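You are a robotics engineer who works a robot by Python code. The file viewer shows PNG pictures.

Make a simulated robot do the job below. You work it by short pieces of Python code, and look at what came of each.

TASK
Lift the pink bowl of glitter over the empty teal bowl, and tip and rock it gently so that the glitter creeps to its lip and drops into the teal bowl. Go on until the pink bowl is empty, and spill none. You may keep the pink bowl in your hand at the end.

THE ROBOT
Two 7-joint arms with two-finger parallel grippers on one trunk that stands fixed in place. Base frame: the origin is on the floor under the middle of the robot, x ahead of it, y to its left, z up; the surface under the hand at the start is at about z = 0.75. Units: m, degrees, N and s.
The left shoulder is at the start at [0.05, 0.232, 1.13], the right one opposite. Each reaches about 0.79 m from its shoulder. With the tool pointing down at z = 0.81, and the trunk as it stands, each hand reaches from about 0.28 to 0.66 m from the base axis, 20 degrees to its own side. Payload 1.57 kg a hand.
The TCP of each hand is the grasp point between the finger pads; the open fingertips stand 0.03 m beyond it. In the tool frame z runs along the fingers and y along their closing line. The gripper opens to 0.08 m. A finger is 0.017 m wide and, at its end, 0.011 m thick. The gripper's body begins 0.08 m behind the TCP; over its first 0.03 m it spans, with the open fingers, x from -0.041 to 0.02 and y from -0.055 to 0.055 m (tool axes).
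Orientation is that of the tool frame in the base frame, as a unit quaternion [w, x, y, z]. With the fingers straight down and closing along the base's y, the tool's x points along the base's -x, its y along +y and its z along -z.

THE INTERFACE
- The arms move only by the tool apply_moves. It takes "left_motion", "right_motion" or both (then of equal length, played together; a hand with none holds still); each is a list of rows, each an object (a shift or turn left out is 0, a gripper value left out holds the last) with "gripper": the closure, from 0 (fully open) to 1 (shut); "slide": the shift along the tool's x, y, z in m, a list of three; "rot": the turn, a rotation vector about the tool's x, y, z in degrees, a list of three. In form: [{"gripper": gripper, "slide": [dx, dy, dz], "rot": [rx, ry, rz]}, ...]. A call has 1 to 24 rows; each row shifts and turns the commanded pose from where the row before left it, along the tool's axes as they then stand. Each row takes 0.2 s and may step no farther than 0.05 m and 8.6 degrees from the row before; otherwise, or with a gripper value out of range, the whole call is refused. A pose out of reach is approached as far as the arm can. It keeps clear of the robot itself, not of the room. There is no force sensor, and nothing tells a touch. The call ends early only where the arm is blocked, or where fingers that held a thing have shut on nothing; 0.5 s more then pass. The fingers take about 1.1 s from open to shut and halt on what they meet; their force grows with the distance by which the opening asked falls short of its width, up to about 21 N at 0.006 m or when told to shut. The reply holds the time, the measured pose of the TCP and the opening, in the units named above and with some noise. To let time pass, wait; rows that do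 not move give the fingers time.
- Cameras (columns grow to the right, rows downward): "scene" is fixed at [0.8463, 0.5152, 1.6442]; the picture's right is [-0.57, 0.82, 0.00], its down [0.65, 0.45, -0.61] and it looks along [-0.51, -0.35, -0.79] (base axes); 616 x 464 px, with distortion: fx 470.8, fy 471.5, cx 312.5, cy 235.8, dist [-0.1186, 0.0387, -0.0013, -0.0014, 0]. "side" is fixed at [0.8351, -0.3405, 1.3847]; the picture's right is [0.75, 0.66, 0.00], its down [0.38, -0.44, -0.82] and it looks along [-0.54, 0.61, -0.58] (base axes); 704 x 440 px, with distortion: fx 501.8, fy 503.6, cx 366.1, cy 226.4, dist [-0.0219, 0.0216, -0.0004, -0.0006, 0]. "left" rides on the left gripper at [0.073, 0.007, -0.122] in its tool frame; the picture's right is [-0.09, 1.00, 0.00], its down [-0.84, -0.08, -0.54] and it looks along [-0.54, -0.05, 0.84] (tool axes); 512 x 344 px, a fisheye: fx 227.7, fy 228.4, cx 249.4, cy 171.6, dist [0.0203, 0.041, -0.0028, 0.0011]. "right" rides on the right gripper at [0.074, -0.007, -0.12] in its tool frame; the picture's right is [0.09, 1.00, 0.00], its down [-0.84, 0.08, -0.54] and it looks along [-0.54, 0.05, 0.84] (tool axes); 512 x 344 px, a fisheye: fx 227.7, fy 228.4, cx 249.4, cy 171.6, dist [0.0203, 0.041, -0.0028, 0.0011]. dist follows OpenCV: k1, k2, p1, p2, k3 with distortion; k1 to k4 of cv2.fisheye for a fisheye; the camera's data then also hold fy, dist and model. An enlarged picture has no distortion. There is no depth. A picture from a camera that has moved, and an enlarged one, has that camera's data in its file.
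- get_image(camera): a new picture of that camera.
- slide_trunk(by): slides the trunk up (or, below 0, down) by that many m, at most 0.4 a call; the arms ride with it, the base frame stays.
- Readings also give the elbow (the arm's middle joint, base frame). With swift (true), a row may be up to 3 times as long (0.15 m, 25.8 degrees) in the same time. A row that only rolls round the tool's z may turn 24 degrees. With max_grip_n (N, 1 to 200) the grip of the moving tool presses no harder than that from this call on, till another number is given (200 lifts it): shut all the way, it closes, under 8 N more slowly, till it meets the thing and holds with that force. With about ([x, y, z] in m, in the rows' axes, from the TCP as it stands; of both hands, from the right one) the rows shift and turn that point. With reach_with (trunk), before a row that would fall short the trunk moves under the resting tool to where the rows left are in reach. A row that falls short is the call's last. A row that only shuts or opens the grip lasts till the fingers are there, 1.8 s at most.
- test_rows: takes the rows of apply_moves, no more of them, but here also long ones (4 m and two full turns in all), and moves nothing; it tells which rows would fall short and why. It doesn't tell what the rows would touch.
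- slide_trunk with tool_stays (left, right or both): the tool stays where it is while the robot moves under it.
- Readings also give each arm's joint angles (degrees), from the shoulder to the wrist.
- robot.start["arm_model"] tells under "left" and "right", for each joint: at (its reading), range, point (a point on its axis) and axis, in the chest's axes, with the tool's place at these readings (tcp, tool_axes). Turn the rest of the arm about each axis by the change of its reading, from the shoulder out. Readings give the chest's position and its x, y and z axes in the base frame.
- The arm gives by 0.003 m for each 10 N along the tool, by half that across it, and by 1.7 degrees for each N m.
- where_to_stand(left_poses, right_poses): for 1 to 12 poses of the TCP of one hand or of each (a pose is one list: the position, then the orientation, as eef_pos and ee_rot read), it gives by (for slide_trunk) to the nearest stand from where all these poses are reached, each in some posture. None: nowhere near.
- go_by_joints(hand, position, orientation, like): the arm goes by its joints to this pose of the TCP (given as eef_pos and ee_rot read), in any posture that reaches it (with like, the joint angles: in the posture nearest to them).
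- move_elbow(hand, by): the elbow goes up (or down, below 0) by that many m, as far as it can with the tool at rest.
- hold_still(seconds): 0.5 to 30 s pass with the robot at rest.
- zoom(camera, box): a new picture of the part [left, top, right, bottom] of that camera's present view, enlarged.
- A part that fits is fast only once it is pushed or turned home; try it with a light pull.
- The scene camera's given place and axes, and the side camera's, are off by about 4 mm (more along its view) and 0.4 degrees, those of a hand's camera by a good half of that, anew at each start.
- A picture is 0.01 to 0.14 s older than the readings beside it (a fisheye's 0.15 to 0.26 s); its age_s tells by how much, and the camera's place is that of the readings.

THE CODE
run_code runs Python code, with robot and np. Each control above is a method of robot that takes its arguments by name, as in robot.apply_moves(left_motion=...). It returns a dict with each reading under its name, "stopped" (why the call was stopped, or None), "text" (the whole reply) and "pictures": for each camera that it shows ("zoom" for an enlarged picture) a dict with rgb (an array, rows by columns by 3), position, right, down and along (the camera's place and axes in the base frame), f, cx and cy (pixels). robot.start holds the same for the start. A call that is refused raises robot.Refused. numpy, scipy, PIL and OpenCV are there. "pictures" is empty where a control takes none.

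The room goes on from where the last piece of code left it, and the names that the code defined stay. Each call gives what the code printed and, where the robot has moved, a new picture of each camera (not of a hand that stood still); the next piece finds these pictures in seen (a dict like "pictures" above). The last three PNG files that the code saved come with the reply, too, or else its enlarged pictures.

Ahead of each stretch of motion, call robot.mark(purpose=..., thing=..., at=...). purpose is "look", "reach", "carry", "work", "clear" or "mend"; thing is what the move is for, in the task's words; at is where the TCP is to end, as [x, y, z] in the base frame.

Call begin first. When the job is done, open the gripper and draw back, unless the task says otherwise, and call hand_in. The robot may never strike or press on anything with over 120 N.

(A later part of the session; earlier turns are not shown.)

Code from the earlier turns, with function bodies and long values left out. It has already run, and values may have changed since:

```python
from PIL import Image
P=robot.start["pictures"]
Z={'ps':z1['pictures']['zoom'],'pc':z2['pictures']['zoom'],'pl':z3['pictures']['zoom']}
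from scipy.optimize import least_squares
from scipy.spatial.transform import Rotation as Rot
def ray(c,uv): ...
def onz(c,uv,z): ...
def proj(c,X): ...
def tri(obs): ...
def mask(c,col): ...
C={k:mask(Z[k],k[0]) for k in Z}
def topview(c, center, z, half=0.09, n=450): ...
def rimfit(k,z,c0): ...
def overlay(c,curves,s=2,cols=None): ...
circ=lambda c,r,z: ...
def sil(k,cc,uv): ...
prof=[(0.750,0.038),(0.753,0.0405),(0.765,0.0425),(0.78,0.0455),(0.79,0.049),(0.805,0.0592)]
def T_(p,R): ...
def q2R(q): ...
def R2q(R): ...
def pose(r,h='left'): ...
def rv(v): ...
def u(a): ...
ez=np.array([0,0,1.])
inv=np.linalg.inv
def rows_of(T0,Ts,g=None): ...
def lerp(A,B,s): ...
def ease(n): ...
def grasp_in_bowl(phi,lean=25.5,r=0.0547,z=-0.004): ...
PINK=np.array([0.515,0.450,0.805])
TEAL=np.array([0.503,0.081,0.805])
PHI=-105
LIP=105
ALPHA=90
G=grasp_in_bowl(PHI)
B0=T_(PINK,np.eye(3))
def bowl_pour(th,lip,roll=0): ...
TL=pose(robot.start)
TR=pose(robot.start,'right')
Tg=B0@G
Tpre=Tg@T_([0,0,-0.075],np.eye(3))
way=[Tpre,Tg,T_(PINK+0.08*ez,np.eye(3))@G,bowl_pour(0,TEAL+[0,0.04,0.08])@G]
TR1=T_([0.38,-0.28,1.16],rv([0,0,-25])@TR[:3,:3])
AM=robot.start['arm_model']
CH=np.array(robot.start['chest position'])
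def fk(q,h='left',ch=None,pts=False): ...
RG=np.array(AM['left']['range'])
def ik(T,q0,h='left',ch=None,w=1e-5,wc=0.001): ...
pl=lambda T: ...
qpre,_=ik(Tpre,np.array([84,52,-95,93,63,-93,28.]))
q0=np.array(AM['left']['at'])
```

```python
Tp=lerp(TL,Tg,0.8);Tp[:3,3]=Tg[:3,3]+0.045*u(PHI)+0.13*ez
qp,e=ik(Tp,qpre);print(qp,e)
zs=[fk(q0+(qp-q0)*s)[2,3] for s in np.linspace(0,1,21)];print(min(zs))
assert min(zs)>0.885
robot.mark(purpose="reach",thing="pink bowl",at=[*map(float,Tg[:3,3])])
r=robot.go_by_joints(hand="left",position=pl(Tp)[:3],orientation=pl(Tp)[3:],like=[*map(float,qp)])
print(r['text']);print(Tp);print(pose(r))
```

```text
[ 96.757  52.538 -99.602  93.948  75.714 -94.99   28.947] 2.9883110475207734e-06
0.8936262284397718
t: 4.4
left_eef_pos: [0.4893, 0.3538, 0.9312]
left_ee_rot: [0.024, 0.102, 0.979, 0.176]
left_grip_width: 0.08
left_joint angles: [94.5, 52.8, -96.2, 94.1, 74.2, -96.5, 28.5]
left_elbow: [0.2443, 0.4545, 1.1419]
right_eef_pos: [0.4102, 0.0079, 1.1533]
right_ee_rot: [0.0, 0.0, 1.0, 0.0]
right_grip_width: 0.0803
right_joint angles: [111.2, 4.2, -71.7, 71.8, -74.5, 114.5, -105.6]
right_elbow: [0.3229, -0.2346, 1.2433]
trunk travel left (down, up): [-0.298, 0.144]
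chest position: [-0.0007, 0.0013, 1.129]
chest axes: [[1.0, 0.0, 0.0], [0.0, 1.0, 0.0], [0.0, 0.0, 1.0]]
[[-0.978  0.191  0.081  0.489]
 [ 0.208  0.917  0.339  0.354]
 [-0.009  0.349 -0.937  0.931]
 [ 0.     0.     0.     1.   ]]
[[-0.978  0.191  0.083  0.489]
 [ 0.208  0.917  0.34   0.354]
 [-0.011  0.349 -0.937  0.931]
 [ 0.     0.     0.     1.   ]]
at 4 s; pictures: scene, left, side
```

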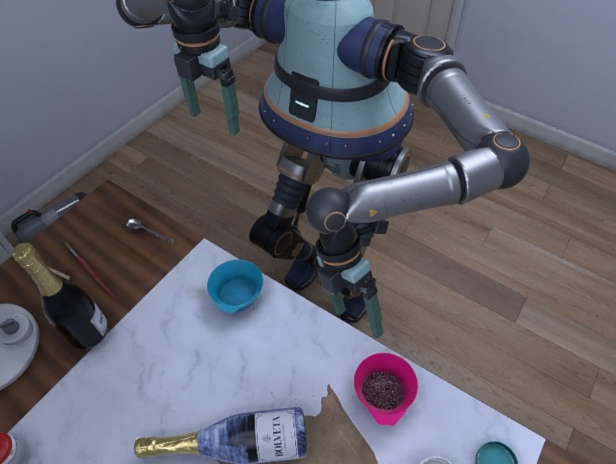

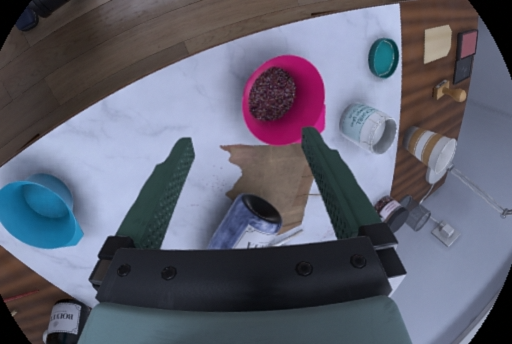

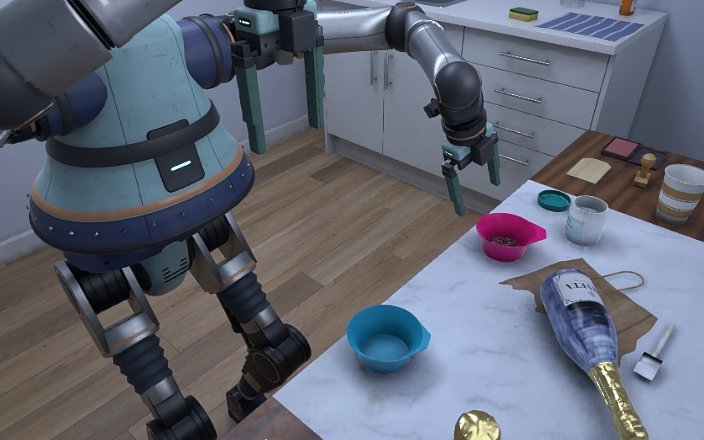

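```python
TL=Tp.copy()
Z['pl2']=robot.zoom(camera="left",box=[225,40,345,160])['pictures']['zoom'];C['pl2']=mask(Z['pl2'],'p')
np.set_printoptions(precision=4)
for z in (0.802,0.805,0.808): print(z,rimfit('pl2',z,PINK[:2]))
print(robot.test_rows(left_motion=rows_of(TL,way),right_motion=rows_of(TR,[TR1]*len(way)))['text'])
def fingers(T,w):
    out=[]
    for s in(-1,1):
        for x in(-.0085,.0085):
            out+= [[x,s*w/2,z,1] for z in np.linspace(-0.03,0.03,15)]
        out+=[[x,s*w/2,0.03,1] for x in np.linspace(-.0085,.0085,6)]
    return (np.array(out)@T.T)[:,:3]
za=robot.zoom(camera="side",box=[420,150,570,270])['pictures']['zoom']
zb=robot.zoom(camera="scene",box=[310,280,440,420])['pictures']['zoom']
Image.fromarray(overlay(za,[fingers(pose(r),0.08),circ(PINK,.059,.805)])).save('a.png')
Image.fromarray(overlay(zb,[fingers(pose(r),0.08),circ(PINK,.059,.805)])).save('b.png')
Image.fromarray(overlay(seen['left'],[fingers(pose(r),0.08),circ(PINK,.059,.805),circ(TEAL,.059,.805)],s=3)).save('c.png')
```

```text
0.802 (array([0.5172, 0.4479, 0.0589]), np.float64(0.7544517338331771))
0.805 (array([0.5159, 0.4465, 0.0582]), np.float64(0.7544517338331771))
0.808 (array([0.5146, 0.4451, 0.0575]), np.float64(0.7544517338331771))
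every row is in reach
at 4 s; pictures: scene, side, a.png, b.png, c.png
```

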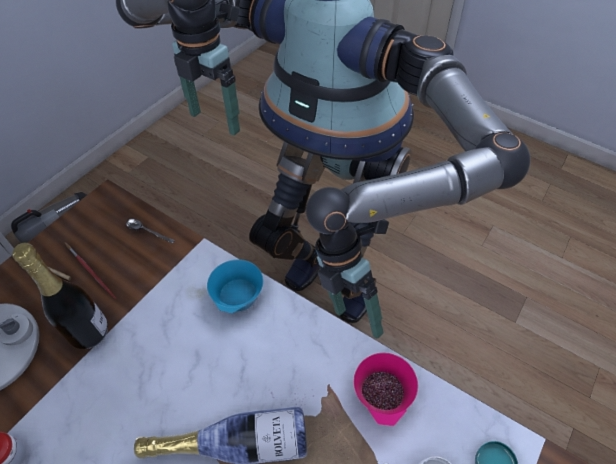

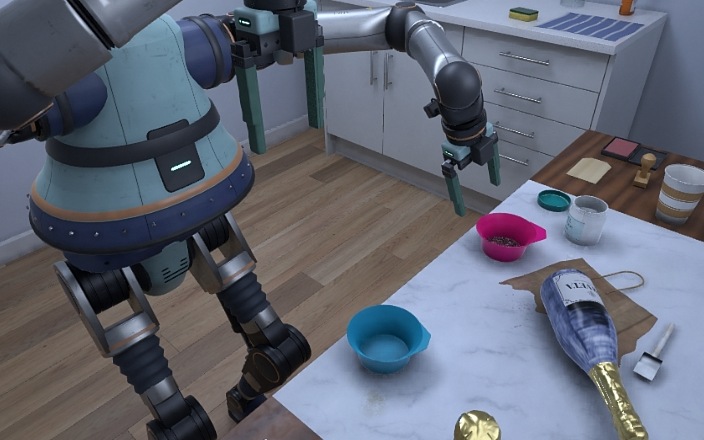

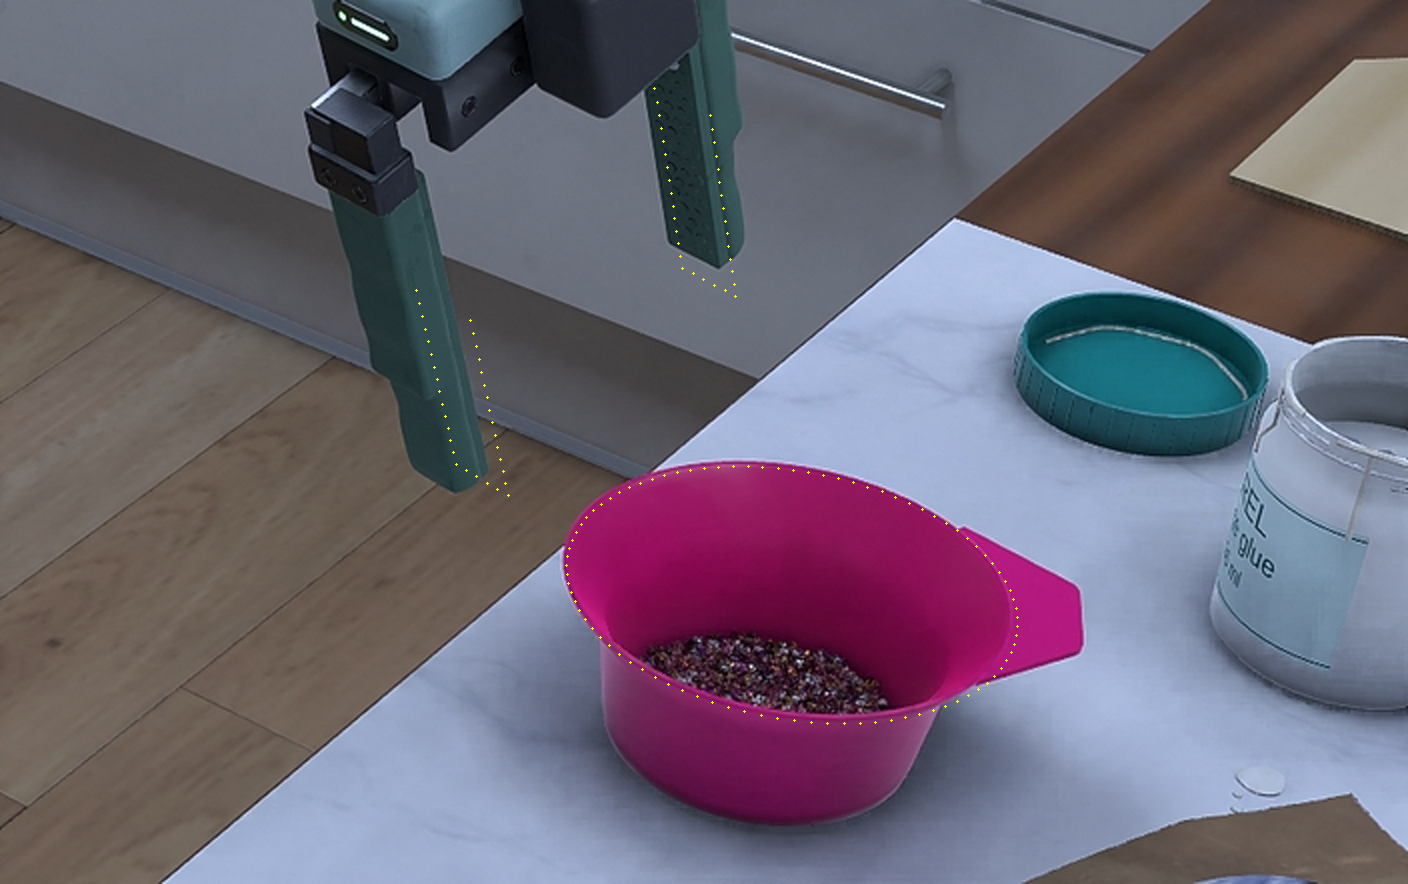

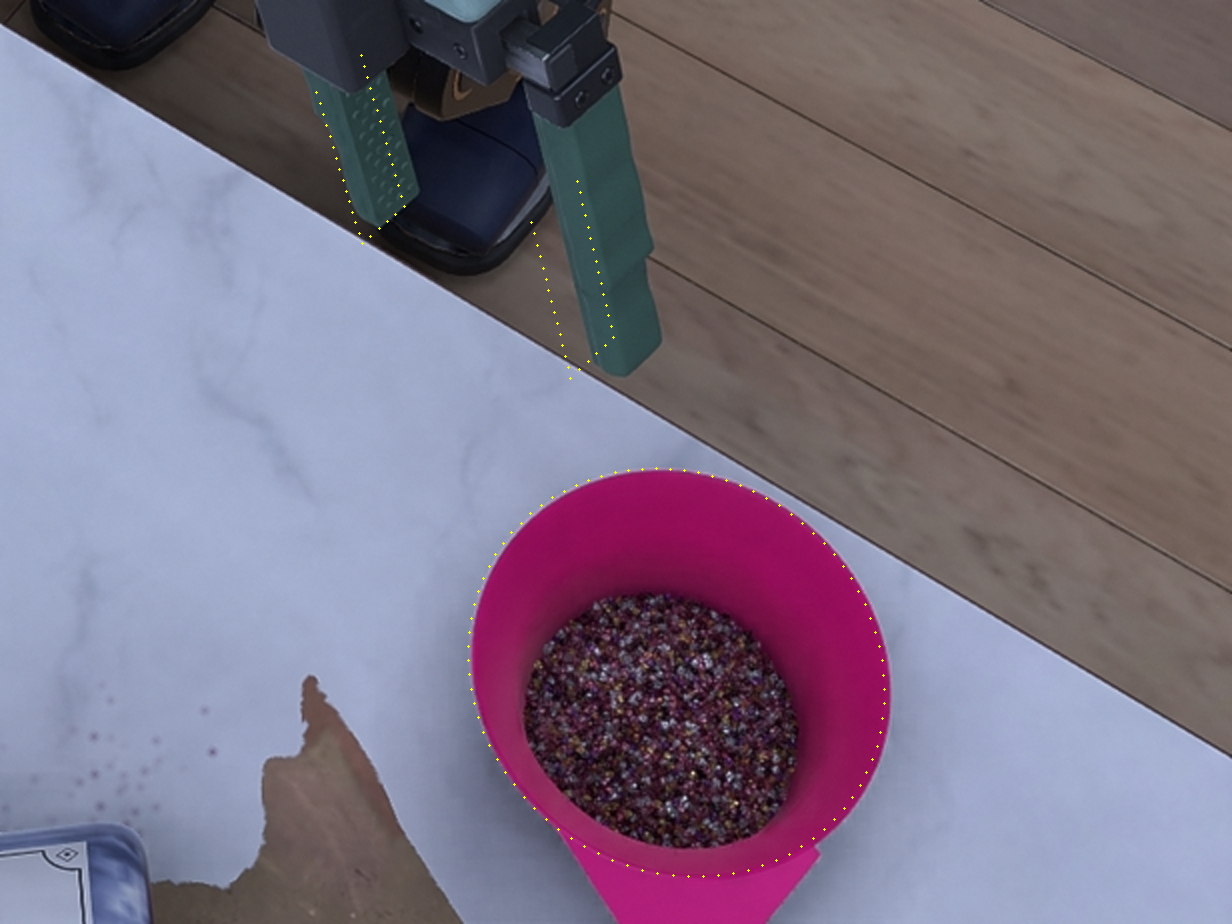

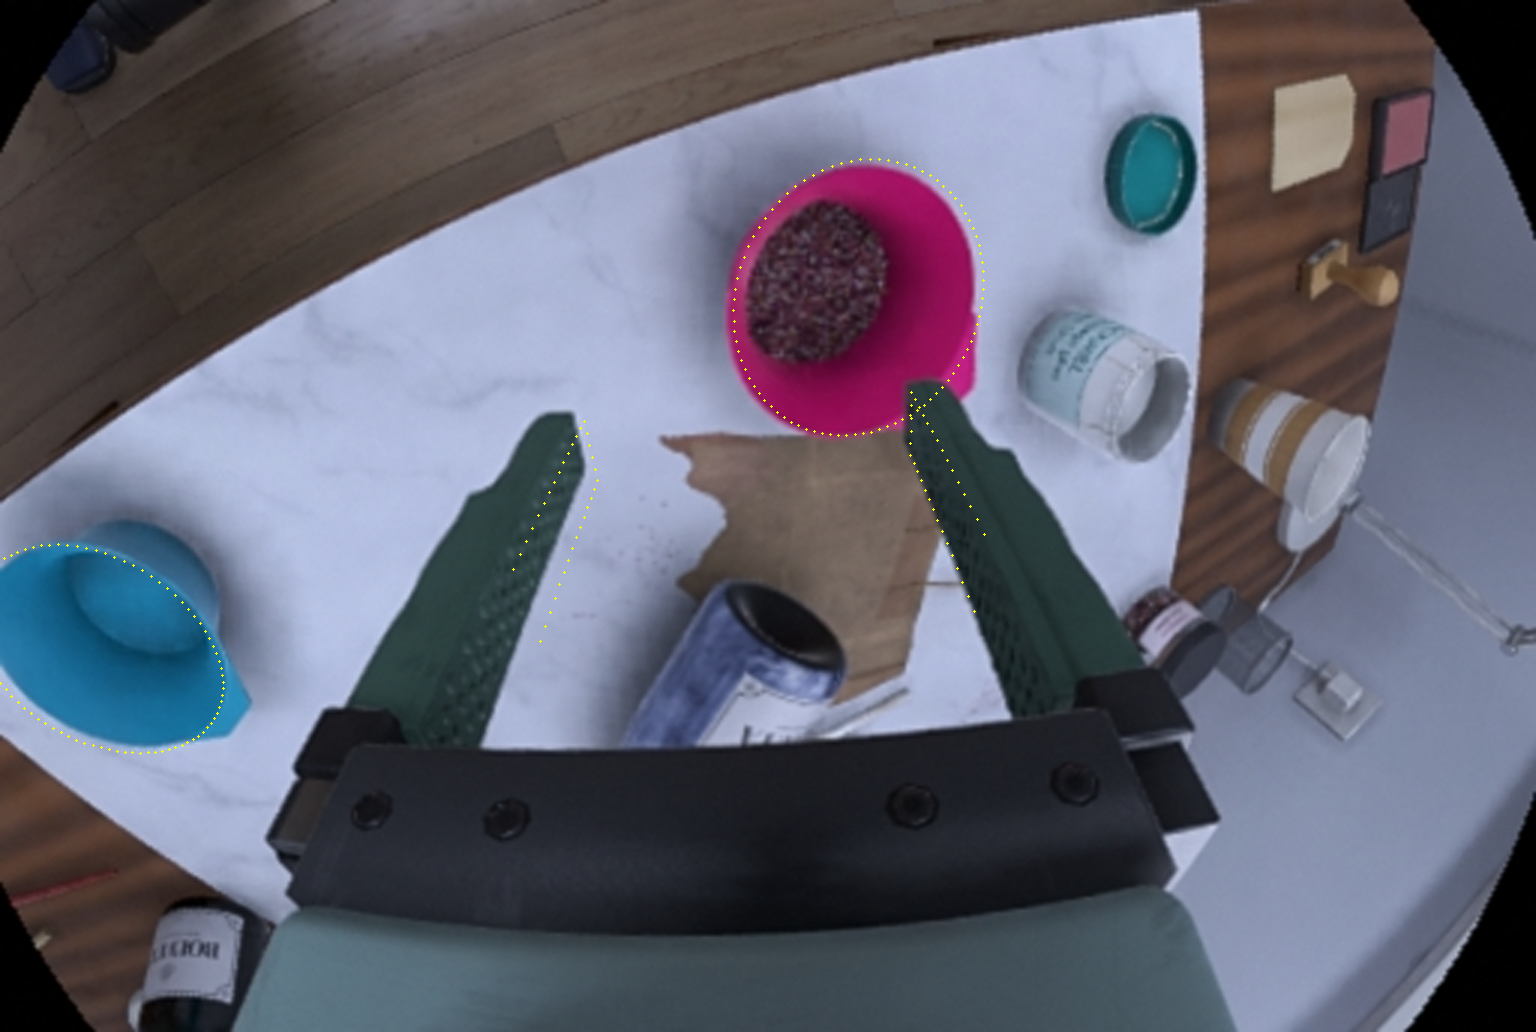

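```python
tip=(pose(r)@[-0.0085,0,0.03,1])[:3]
X,res=tri([(za,proj(za,tip)[0]+[-9.5,-12.7]),(zb,proj(zb,tip)[0]+[10.5,-6.5])])
print(X-tip,res)
REF={'side':robot.zoom(camera="side",box=[270,270,520,430])['pictures']['zoom'],
     'scene':robot.zoom(camera="scene",box=[150,225,330,360])['pictures']['zoom'],
     'scene2':robot.zoom(camera="scene",box=[260,300,460,450])['pictures']['zoom']}
```

```text
[-0.0065  0.003   0.0024] [0.0009 0.0009]
at 4 s; pictures: 034_zoom.png, 035_zoom.png, 036_zoom.png
```

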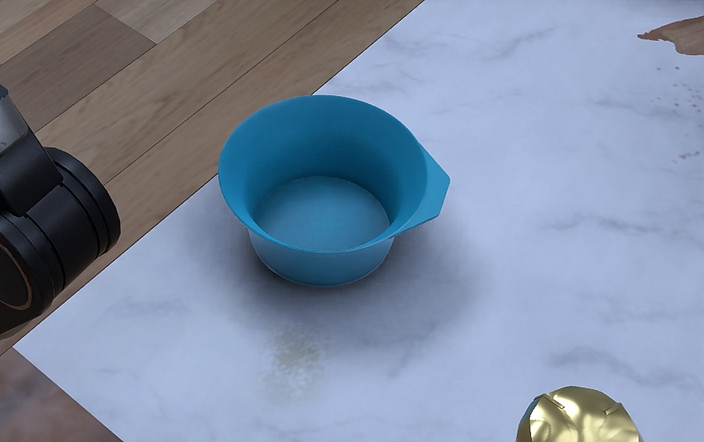

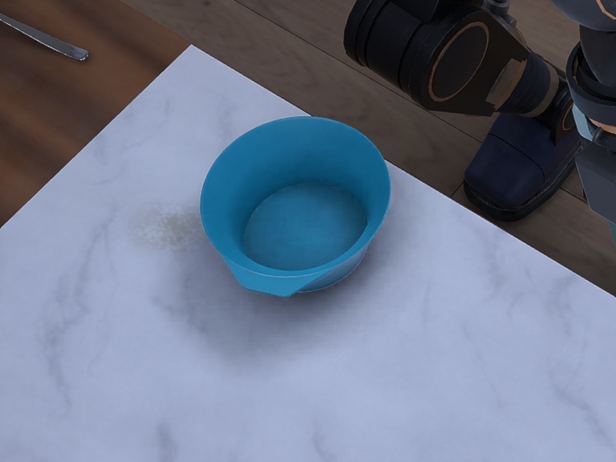

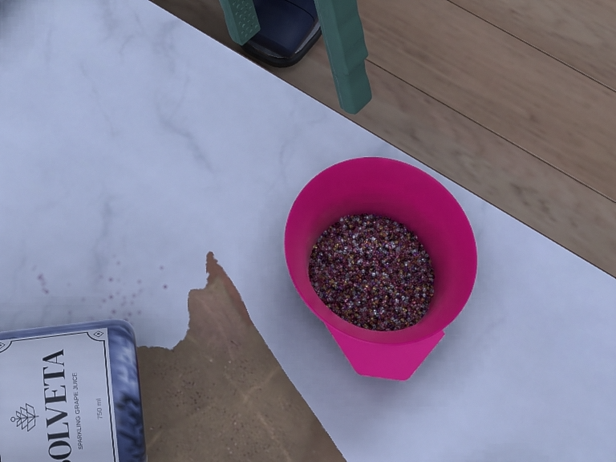

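```python
PINK=np.array([0.5195,0.4483,0.8025]);B0=T_(PINK,np.eye(3));Tg=B0@G
ctrl=(Tg@[0,0,-0.08,1])[:3]
Ts=[]
for s in ease(10):
    T=lerp(TL,Tg,min(1,s*1.6));T[:3,3]=(1-s)**2*TL[:3,3]+2*s*(1-s)*ctrl+s*s*Tg[:3,3];Ts.append(T)
Rs=[lerp(TR,TR1,s) for s in ease(10)]
robot.mark(purpose="reach",thing="pink bowl",at=[*map(float,Tg[:3,3])])
r=robot.apply_moves(left_motion=rows_of(TL,Ts,[0.2,0.4,0.55]+[0.62]*7),right_motion=rows_of(TR,Rs))
TL=Tg.copy();TR=TR1.copy()
print(r['text']);print(TL[:3,3])
robot.zoom(camera="side",box=[440,180,560,280]);robot.zoom(camera="scene",box=[325,320,435,430]);robot.zoom(camera="left",box=[170,30,420,230])
```

```text
t: 7.0
left_eef_pos: [0.5059, 0.3952, 0.7968]
left_ee_rot: [0.027, 0.128, 0.967, 0.219]
left_grip_width: 0.0298
left_joint angles: [80.8, 49.3, -103.6, 82.6, 62.2, -79.2, 26.5]
left_elbow: [0.2549, 0.4414, 1.0905]
right_eef_pos: [0.3794, -0.2819, 1.161]
right_ee_rot: [-0.002, 0.216, 0.976, -0.001]
right_grip_width: 0.0803
right_joint angles: [137.5, 53.4, -105.5, 97.1, -58.9, 109.6, -109.8]
right_elbow: [0.1838, -0.4581, 1.266]
left joints allow a turn about the tool's z of: [200.0, -150.0]
right joints allow a turn about the tool's z of: [290.0, -60.0]
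trunk travel left (down, up): [-0.298, 0.144]
chest position: [0.0013, 0.0007, 1.1293]
chest axes: [[1.0, 0.0, 0.0], [0.0, 1.0, 0.0], [0.0, 0.0, 1.0]]
[0.5053 0.3955 0.7985]
at 7 s; pictures: scene, right, left, side, 038_zoom.png, 039_zoom.png, 040_zoom.png
```

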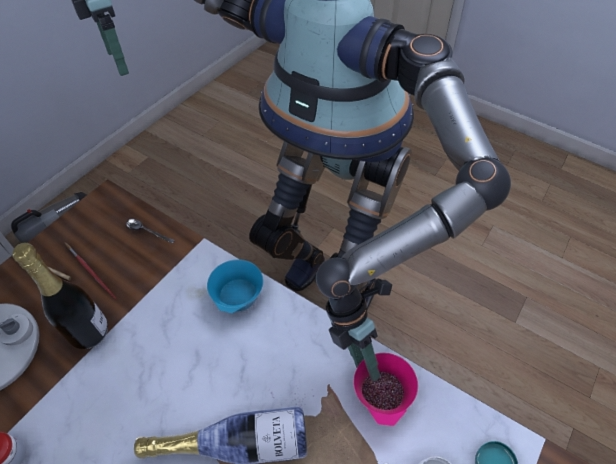

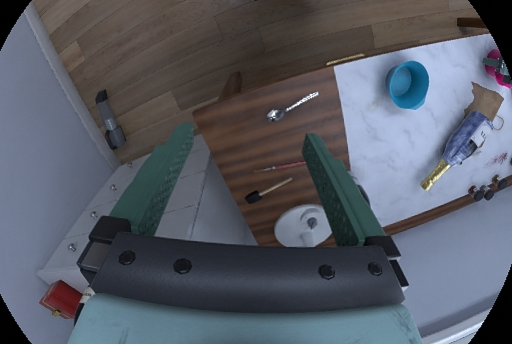

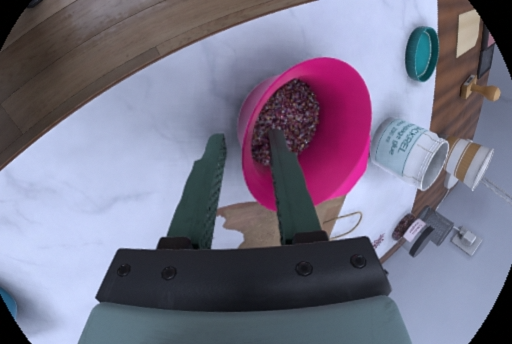

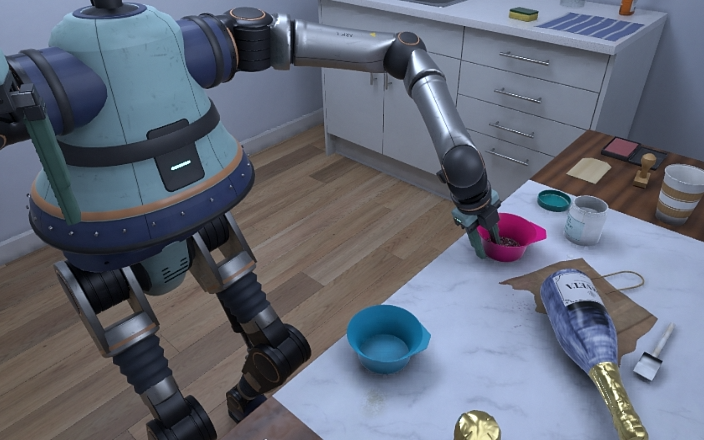

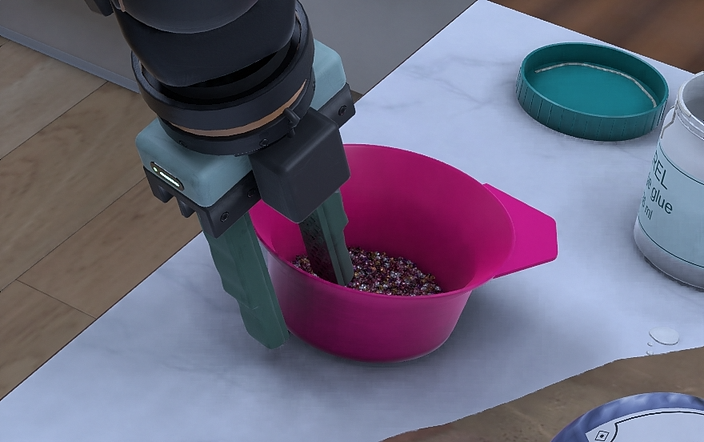

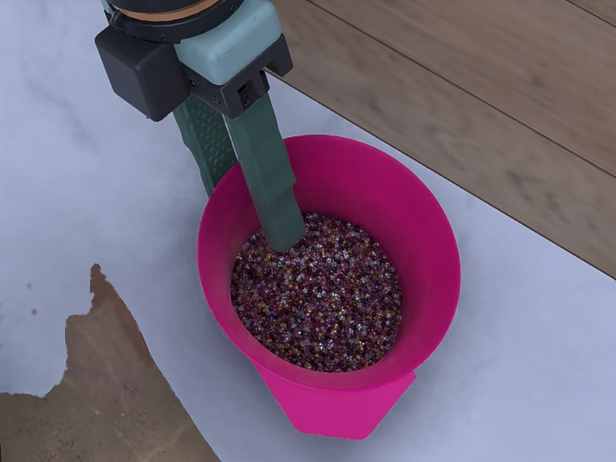

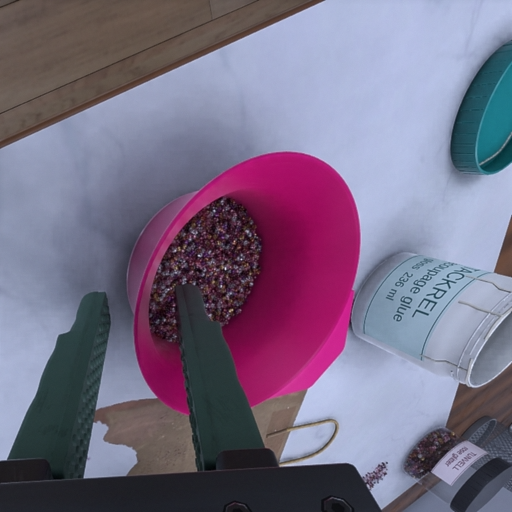

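```python
pre_left=seen['left'];r_pre=r
r=robot.apply_moves(left_motion=[{'gripper':0.75},{'gripper':0.87},{'gripper':1.0}])
print(r['text'])
zs_=robot.zoom(camera="side",box=[440,180,560,280])['pictures']['zoom'];zc_=robot.zoom(camera="scene",box=[325,320,435,430])['pictures']['zoom'];zl_=robot.zoom(camera="left",box=[170,30,420,230])['pictures']['zoom']
```

```text
t: 8.3
left_eef_pos: [0.506, 0.3947, 0.7979]
left_ee_rot: [0.027, 0.128, 0.967, 0.219]
left_grip_width: 0.0076
left_joint angles: [80.8, 49.3, -103.5, 82.7, 62.2, -79.4, 26.4]
left_elbow: [0.2549, 0.4414, 1.0905]
right_eef_pos: [0.3795, -0.2817, 1.1611]
right_ee_rot: [-0.002, 0.216, 0.976, -0.001]
right_grip_width: 0.0803
right_joint angles: [137.5, 53.3, -105.5, 97.1, -58.9, 109.6, -109.8]
right_elbow: [0.1821, -0.4583, 1.2709]
left joints allow a turn about the tool's z of: [200.0, -150.0]
trunk travel left (down, up): [-0.298, 0.144]
chest position: [0.0013, 0.0007, 1.1293]
chest axes: [[1.0, 0.0, 0.0], [0.0, 1.0, 0.0], [0.0, 0.0, 1.0]]
at 9 s; pictures: scene, left, side, 043_zoom.png, 044_zoom.png, 045_zoom.png
```

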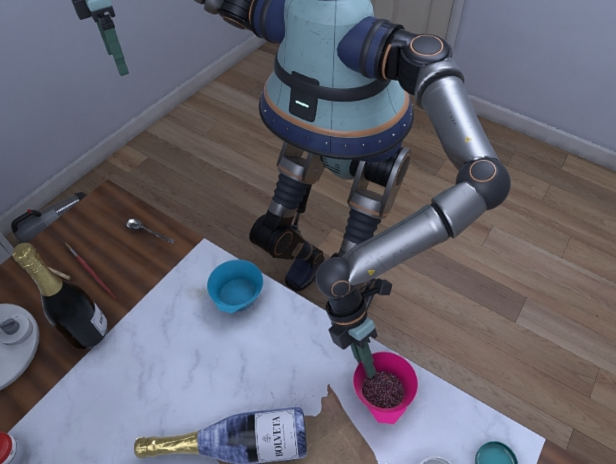

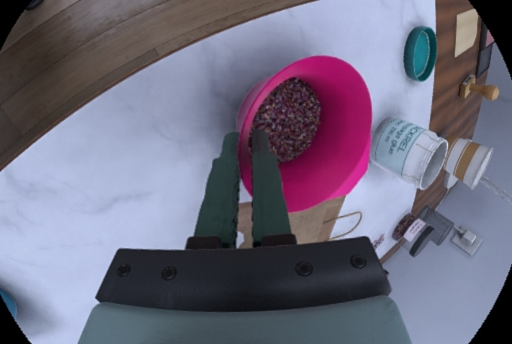

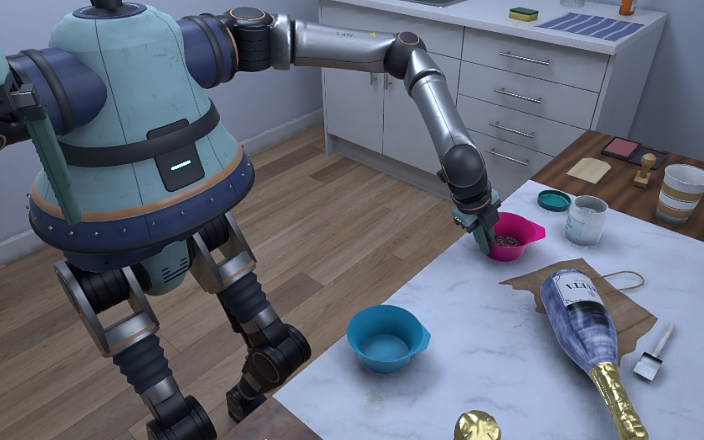

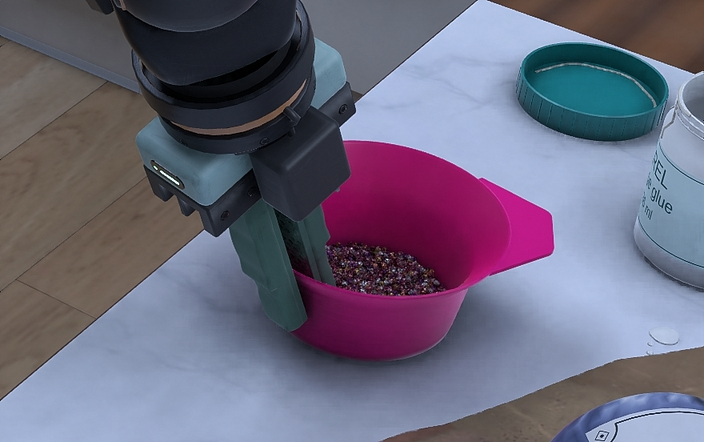

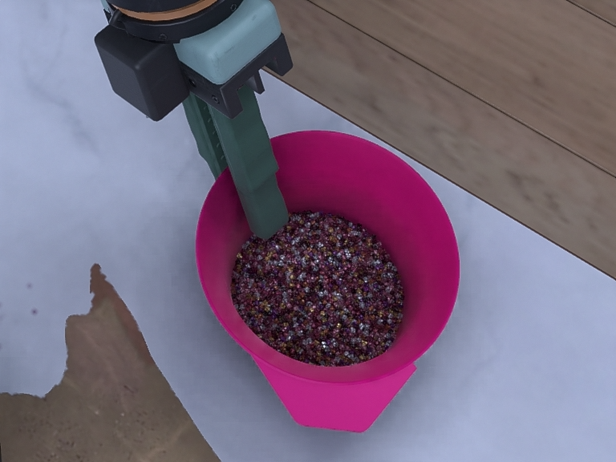

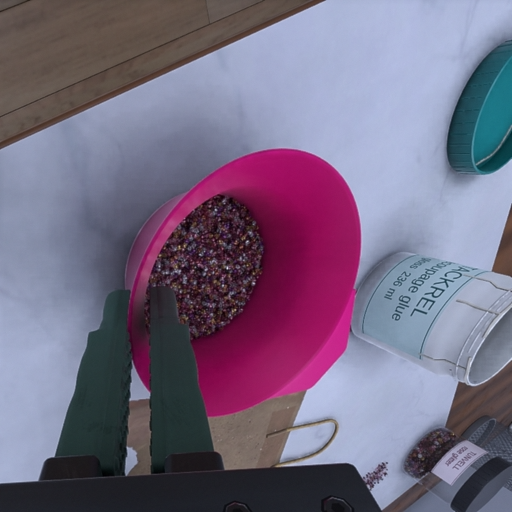

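```python
B1=bowl_pour(0,TEAL+[0,0.035,0.088])
p0=PINK;p3=B1[:3,3];p1=PINK+[0,0,0.13];p2=PINK+[-0.008,-0.12,0.10]
Ts=[]
for s in ease(19):
    B=lerp(B0,B1,s*s);B[:3,3]=(1-s)**3*p0+3*s*(1-s)**2*p1+3*s*s*(1-s)*p2+s**3*p3;Ts.append(B@G)
rows=rows_of(TL,Ts);print([round(float(np.linalg.norm(x['slide'])),3) for x in rows])
robot.mark(purpose="carry",thing="pink bowl",at=[*map(float,Ts[-1][:3,3])])
r=robot.apply_moves(left_motion=rows);TL=Ts[-1]
print(r['text']);print(TL[:3,3])
def look(sb=[320,200,480,390],cb=[180,205,300,330],lb=[200,30,420,240]):
    return [robot.zoom(camera=c,box=b)['pictures']['zoom'] for c,b in(('side',sb),('scene',cb),('left',lb))]
zs1,zc1,zl1=look(lb=[170,30,420,230])
```

```text
[0.003, 0.009, 0.012, 0.015, 0.016, 0.017, 0.019, 0.022, 0.026, 0.03, 0.035, 0.038, 0.04, 0.041, 0.039, 0.034, 0.027, 0.018, 0.006]
t: 12.8
left_eef_pos: [0.4752, 0.0092, 0.8888]
left_ee_rot: [0.057, 0.253, 0.942, 0.212]
left_grip_width: 0.0076
left_joint angles: [86.9, -2.0, -96.0, 74.0, 70.9, -101.8, 45.3]
left_elbow: [0.3425, 0.2024, 1.11]
right_eef_pos: [0.3795, -0.2817, 1.1611]
right_ee_rot: [-0.002, 0.216, 0.976, -0.001]
right_grip_width: 0.0803
right_joint angles: [137.5, 53.3, -105.5, 97.1, -58.9, 109.6, -109.7]
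right_elbow: [0.1821, -0.4583, 1.2709]
left joints allow a turn about the tool's z of: [220.0, -130.0]
trunk travel left (down, up): [-0.298, 0.144]
chest position: [0.0013, 0.0007, 1.1294]
chest axes: [[1.0, 0.0, -0.0001], [0.0, 1.0, -0.0001], [0.0001, 0.0001, 1.0]]
[0.4757 0.0096 0.889 ]
at 13 s; pictures: scene, left, side, 048_zoom.png, 049_zoom.png, 050_zoom.png
```

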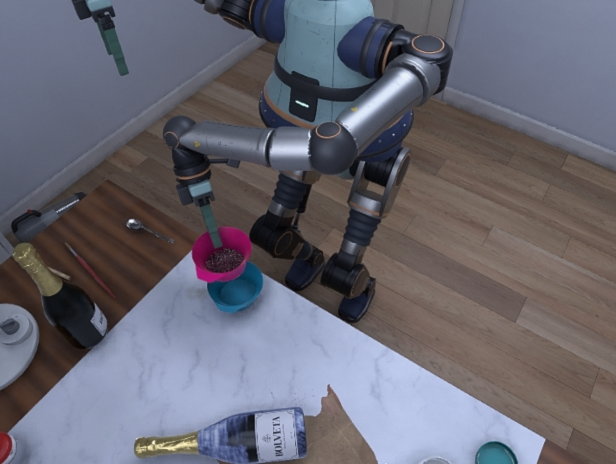

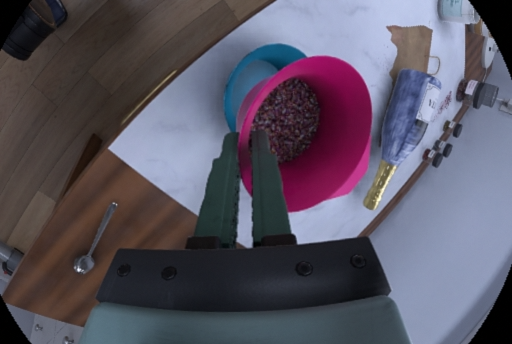

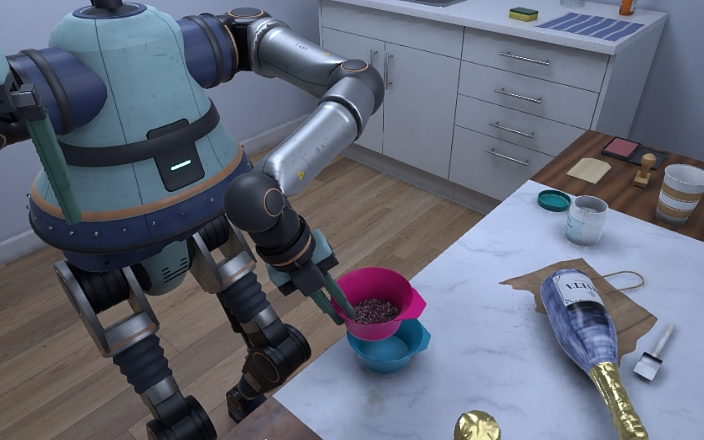

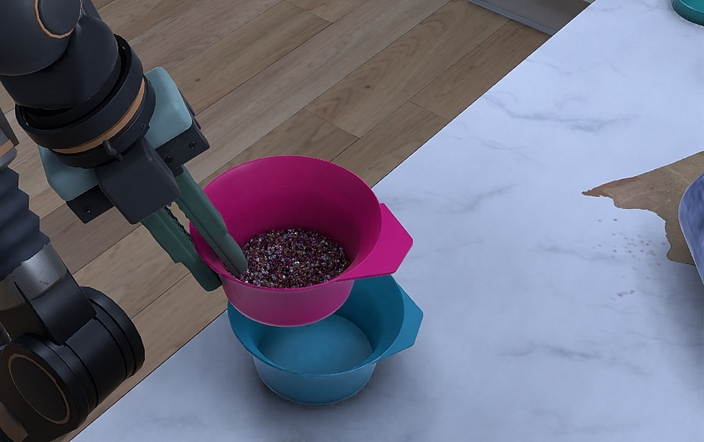

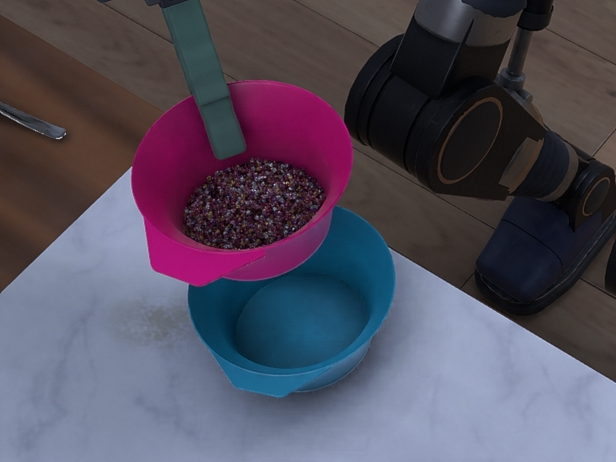

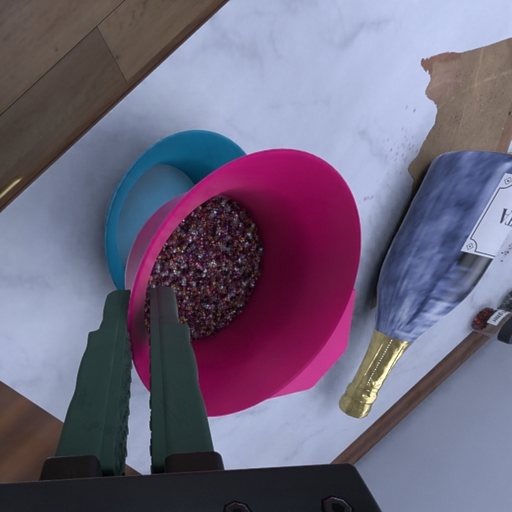

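```python
def fitrim(cams,B,col='p'):
    cs=[mask(c,col)[::2] for c in cams];ds=[ray(c,x) for c,x in zip(cams,cs)]
    def BB(x): return T_(B[:3,3]+x[:3],B[:3,:3]@rv([x[3]*1000,x[4]*1000,0]))
    def f(x):
        Bx=BB(x);n=Bx[:3,2];o=Bx[:3,3];out=[]
        for c,d in zip(cams,ds):
            t=((o-c['position'])@n)/(d@n);p=c['position']+d*t[:,None]
            out.append(np.linalg.norm(p-o,axis=1)-0.0591)
        return np.concatenate(out)
    x=np.zeros(5)
    for th in(0.012,0.006,0.003,0.0015,0.001,0.0007):
        s=abs(f(x))<th
        x=least_squares(lambda x:f(x)[s],x,loss='cauchy',f_scale=th/4).x
    return BB(x),x,s.mean()
Bn=TL@inv(G)
Bm,x,fr=fitrim([zs1,zc1],Bn);print(x,fr);print(Bm)
tf=lambda T,X:X@T[:3,:3].T+T[:3,3]
Image.fromarray(np.hstack([overlay(zs1,[tf(Bm,circ((0,0),.059,0)),tf(Bm,circ((0,0),.04,-.052))],s=1),overlay(zc1,[tf(Bm,circ((0,0),.059,0)),tf(Bm,circ((0,0),.04,-.052))],s=1)[:442]])).save('a.png')
from scipy.spatial import cKDTree
zz=np.linspace(0.751,0.805,28);rr=np.interp(zz,[p[0] for p in prof],[p[1] for p in prof])+0.001
SH=np.vstack([circ((0,0),r_,z_-0.805) for r_,z_ in zip(rr,zz)])
kd=cKDTree(SH+TEAL)
for th,dy,dz in((0,.035,.088),(15,.018,.07),(30,0.003,0.053),(45,-.01,.037),(60,-0.015,0.024),(70,-.016,.016),(80,-0.017,0.009),(90,-.017,.004),(100,-0.017,0.0),(110,-.016,0),(120,-0.015,0.0),(130,-.015,.002),(140,-0.015,0.005)):
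    B=bowl_pour(th,TEAL+[0,dy,dz]);print(th,round(kd.query(tf(B,SH))[0].min(),4),(B@G@[0,0,-.21,1])[:3])
```

```text
[ 0.0003  0.0056  0.004  -0.0046  0.0046] 0.14214711729622267
[[ 0.962   0.2549  0.0981  0.5033]
 [-0.2611  0.9637  0.0558  0.0626]
 [-0.0803 -0.0793  0.9936  0.897 ]
 [ 0.      0.      0.      1.    ]]
0 0.034 [ 0.4304 -0.0687  1.0785]
15 0.0301 [ 0.4304 -0.0314  1.102 ]
30 0.021 [0.4304 0.0168 1.111 ]
45 0.0125 [0.4304 0.0716 1.1038]
60 0.0154 [0.4304 0.1344 1.0817]
70 0.0164 [0.4304 0.1762 1.058 ]
80 0.0174 [0.4304 0.2147 1.0281]
90 0.0198 [0.4304 0.2495 0.9937]
100 0.0223 [0.4304 0.2788 0.9546]
110 0.0225 [0.4304 0.3025 0.9151]
120 0.0222 [0.4304 0.319  0.8722]
130 0.0224 [0.4304 0.3268 0.8292]
140 0.023 [0.4304 0.3267 0.7866]
at 13 s; pictures: a.png
```

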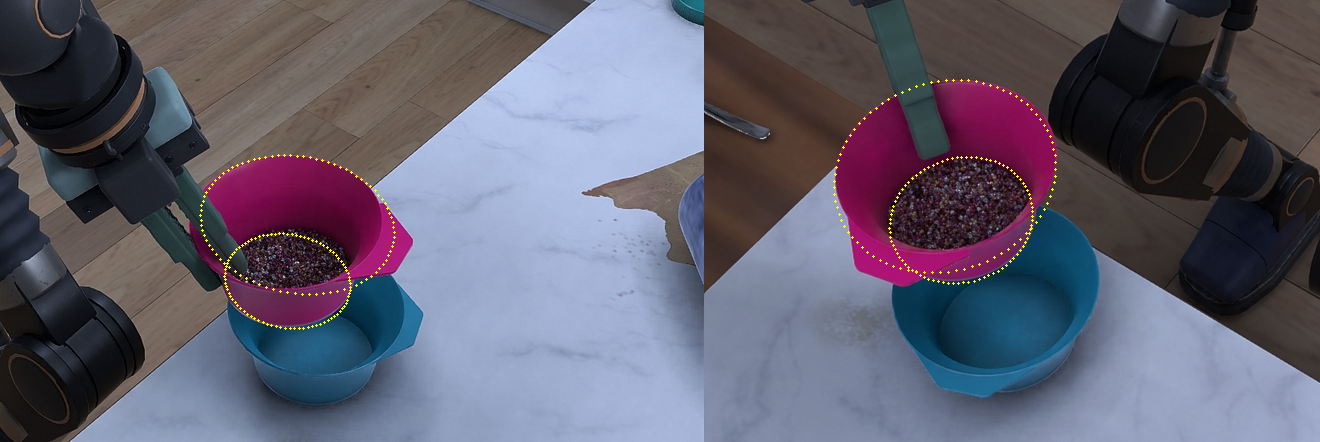

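```python
def fitrim(cams,B,col='p',n=40):
    cs=[mask(c,col)[::2] for c in cams];ds=[ray(c,x) for c,x in zip(cams,cs)]
    def BB(x): return T_(B[:3,3]+x[:3],B[:3,:3]@rv([x[3]*1000,x[4]*1000,0]))
    def f(x):
        Bx=BB(x);n=Bx[:3,2];o=Bx[:3,3];out=[]
        for c,d in zip(cams,ds):
            t=((o-c['position'])@n)/(d@n);p=c['position']+d*t[:,None]
            out.append(np.linalg.norm(p-o,axis=1)-0.059)
        return np.concatenate(out)
    best=None;rg=np.random.default_rng(0)
    for i in range(n):
        x=np.array([-.004,.002,.003,0,0])+rg.normal(size=5)*[.003,.003,.003,.001,.001]
        for th in(0.003,0.0015,0.001,0.0007):
            s=abs(f(x))<th
            if s.sum()<20: break
            x=least_squares(lambda x:f(x)[s],x,loss='cauchy',f_scale=th/4,x_scale=1e-3).x
        sc=(abs(f(x))<0.0005).mean()
        if best is None or sc>best[2]: best=(BB(x),x,sc)
    return best
Bm,x,fr=fitrim([zs1,zc1],Bn);print(x,fr);print(Bm)
print('tab',tri([(zs1,(394,273)),(zc1,(152,268))]),tri([(zs1,(413,241)),(zc1,(200,287))]))
Image.fromarray(np.hstack([overlay(zs1,[tf(Bm,circ((0,0),.059,0)),tf(Bm,circ((0,0),.04,-.052))],s=1),overlay(zc1,[tf(Bm,circ((0,0),.059,0)),tf(Bm,circ((0,0),.04,-.052))],s=1)[:442]])).save('a.png')
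```

```text
[-0.0053  0.0019  0.0035  0.0014  0.0002] 0.2345924453280318
[[ 0.9659  0.2588 -0.0035  0.4977]
 [-0.2588  0.9656 -0.0251  0.0589]
 [-0.0031  0.0252  0.9997  0.8965]
 [ 0.      0.      0.      1.    ]]
tab (array([0.5743, 0.0649, 0.8972]), array([0.0004, 0.0004])) (array([0.5683, 0.093 , 0.8976]), array([0.0011, 0.0011]))
at 13 s; pictures: a.png
```

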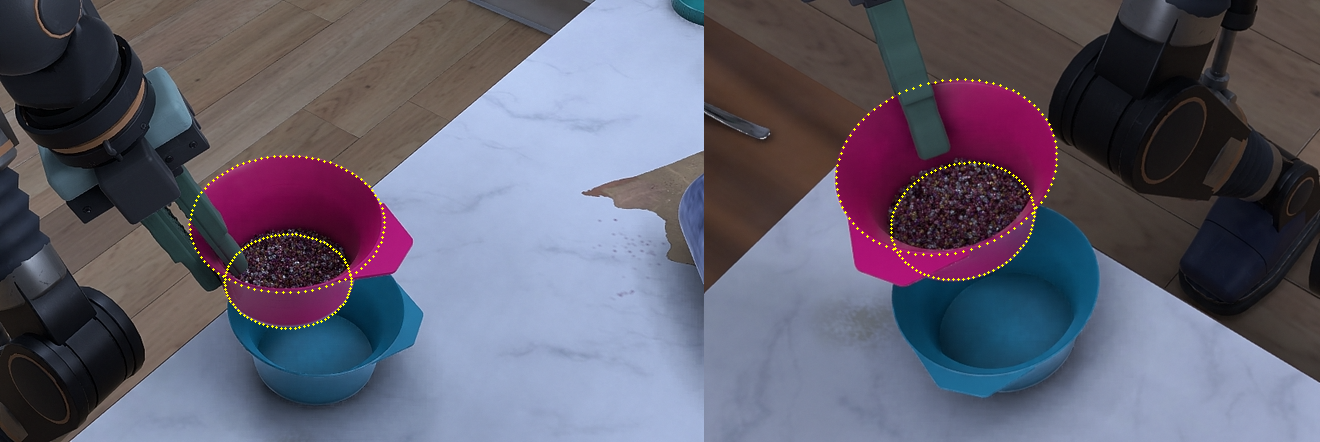

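```python
from scipy.interpolate import PchipInterpolator
TEALc=np.array([0.504,0.0836,0.805])
tab=np.array([(0,0,.035,.088),(15,.002,.018,.07),(30,.004,0.003,0.053),(45,.006,-.009,.038),(60,.006,-0.014,0.024),(70,.006,-.016,.016),(80,.006,-0.017,0.009),(90,.006,-.017,.004),(100,.006,-0.017,0.0),(110,.006,-.016,0),(120,.006,-0.015,0.0),(130,.006,-.015,.002),(140,.006,-0.015,0.008)])
lipf=PchipInterpolator(tab[:,0],tab[:,1:])
def TP(th,roll=0,d=(0,0,0)): return bowl_pour(th,TEAL+lipf(th)+np.array(d),roll)@G
Ts=[TP(55*s) for s in ease(18)]
robot.mark(purpose="work",thing="pink bowl of glitter",at=[*map(float,Ts[-1][:3,3])])
r=robot.apply_moves(left_motion=rows_of(TL,Ts));TL=Ts[-1];TH=55
print(r['text']);print(TL[:3,3])
zs1,zc1,zl1=look(sb=[300,240,480,400],cb=[175,205,305,330],lb=[190,30,420,230])
```

```text
t: 16.7
left_eef_pos: [0.4833, 0.0036, 0.9197]
left_ee_rot: [0.166, 0.197, 0.934, -0.245]
left_grip_width: 0.0074
left_joint angles: [72.4, 30.1, -74.5, 98.9, 77.3, -64.0, 41.5]
left_elbow: [0.304, 0.3661, 1.0551]
right_eef_pos: [0.3796, -0.2817, 1.161]
right_ee_rot: [-0.002, 0.216, 0.976, -0.001]
right_grip_width: 0.0803
right_joint angles: [137.4, 53.4, -105.5, 97.3, -58.9, 109.5, -109.7]
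right_elbow: [0.1821, -0.4583, 1.2709]
left joints allow a turn about the tool's z of: [210.0, -150.0]
trunk travel left (down, up): [-0.298, 0.144]
chest position: [0.0003, -0.0004, 1.1299]
chest axes: [[1.0, 0.0, -0.0001], [0.0, 1.0, 0.0], [0.0001, 0.0, 1.0]]
[0.4817 0.004  0.9183]
at 18 s; pictures: scene, left, side, 053_zoom.png, 054_zoom.png, 055_zoom.png
```

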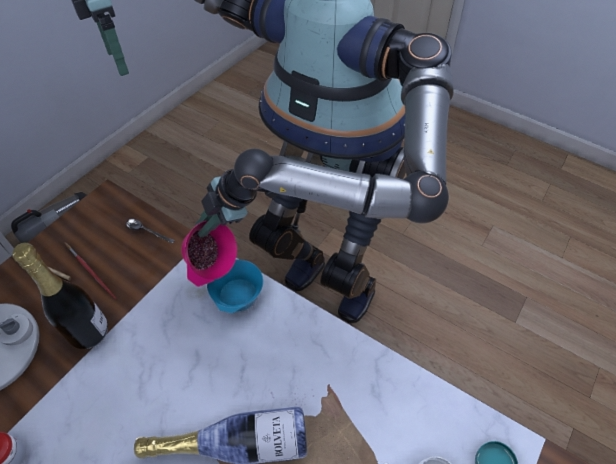

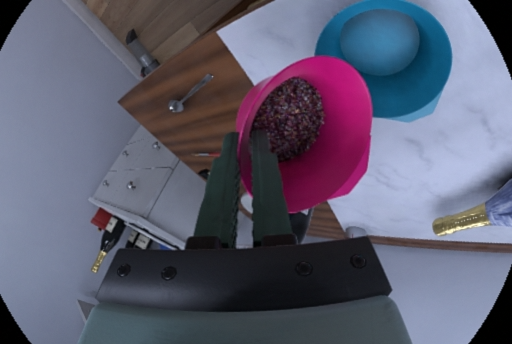

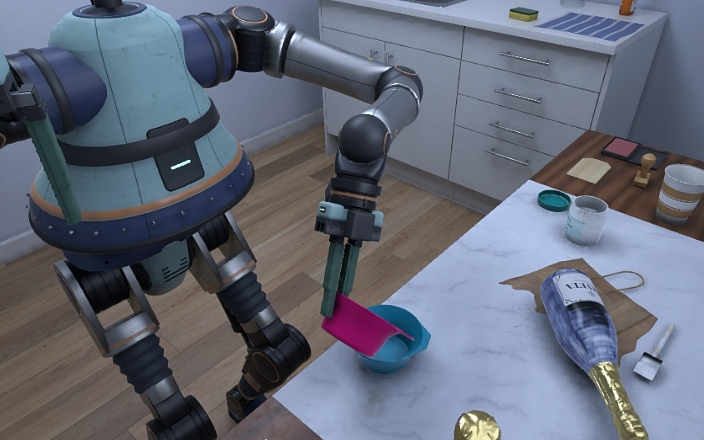

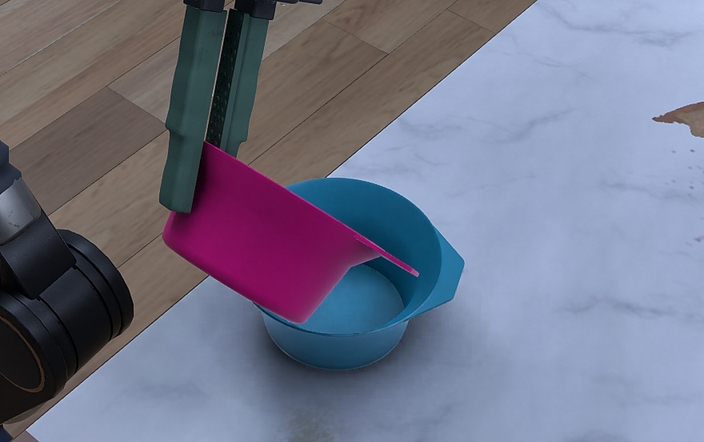

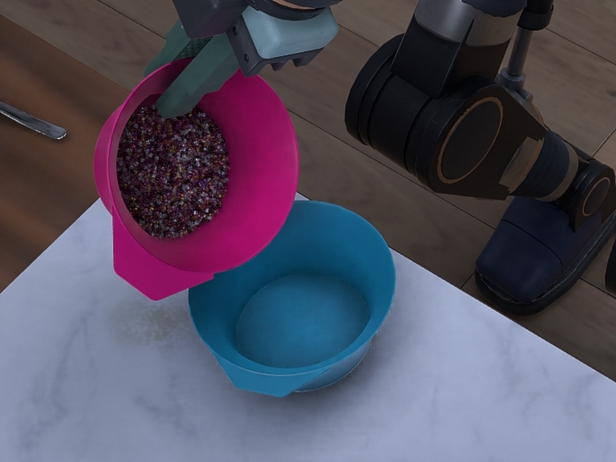

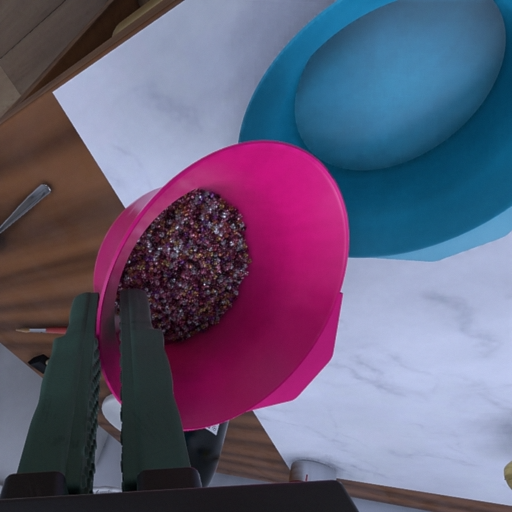

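```python
Bn=TL@inv(G)
tabB=tf(inv(B1),np.array([[0.5743, 0.0649, 0.8972],[0.5683, 0.093 , 0.8976]])-[-0.0053,0.0019,0.0035])
print(tf(Bn,tabB))
print(tri([(zs1,(418,275)),(zc1,(156,301))]))
Bs=Bn.copy();Bs[:3,3]+=[-0.004,0.003,0.002]
cv=[tf(Bs,circ((0,0),.059,0)),tf(Bs,circ((0,0),.04,-.052)),tf(Bs,tabB),circ(TEALc,.059,.805)]
Image.fromarray(np.hstack([overlay(zs1,cv,s=1),overlay(zc1,cv,s=1)[:442]])).save('a.png')
print('lip',tf(Bs,0.059*u(LIP)[None])-TEALc)
```

```text
[[0.5856 0.0385 0.8773]
 [0.5796 0.0549 0.8545]]
(array([0.5749, 0.0583, 0.8598]), array([0.0005, 0.0005]))
lip [[ 0.001  -0.0123  0.0305]]
at 18 s; pictures: a.png
```

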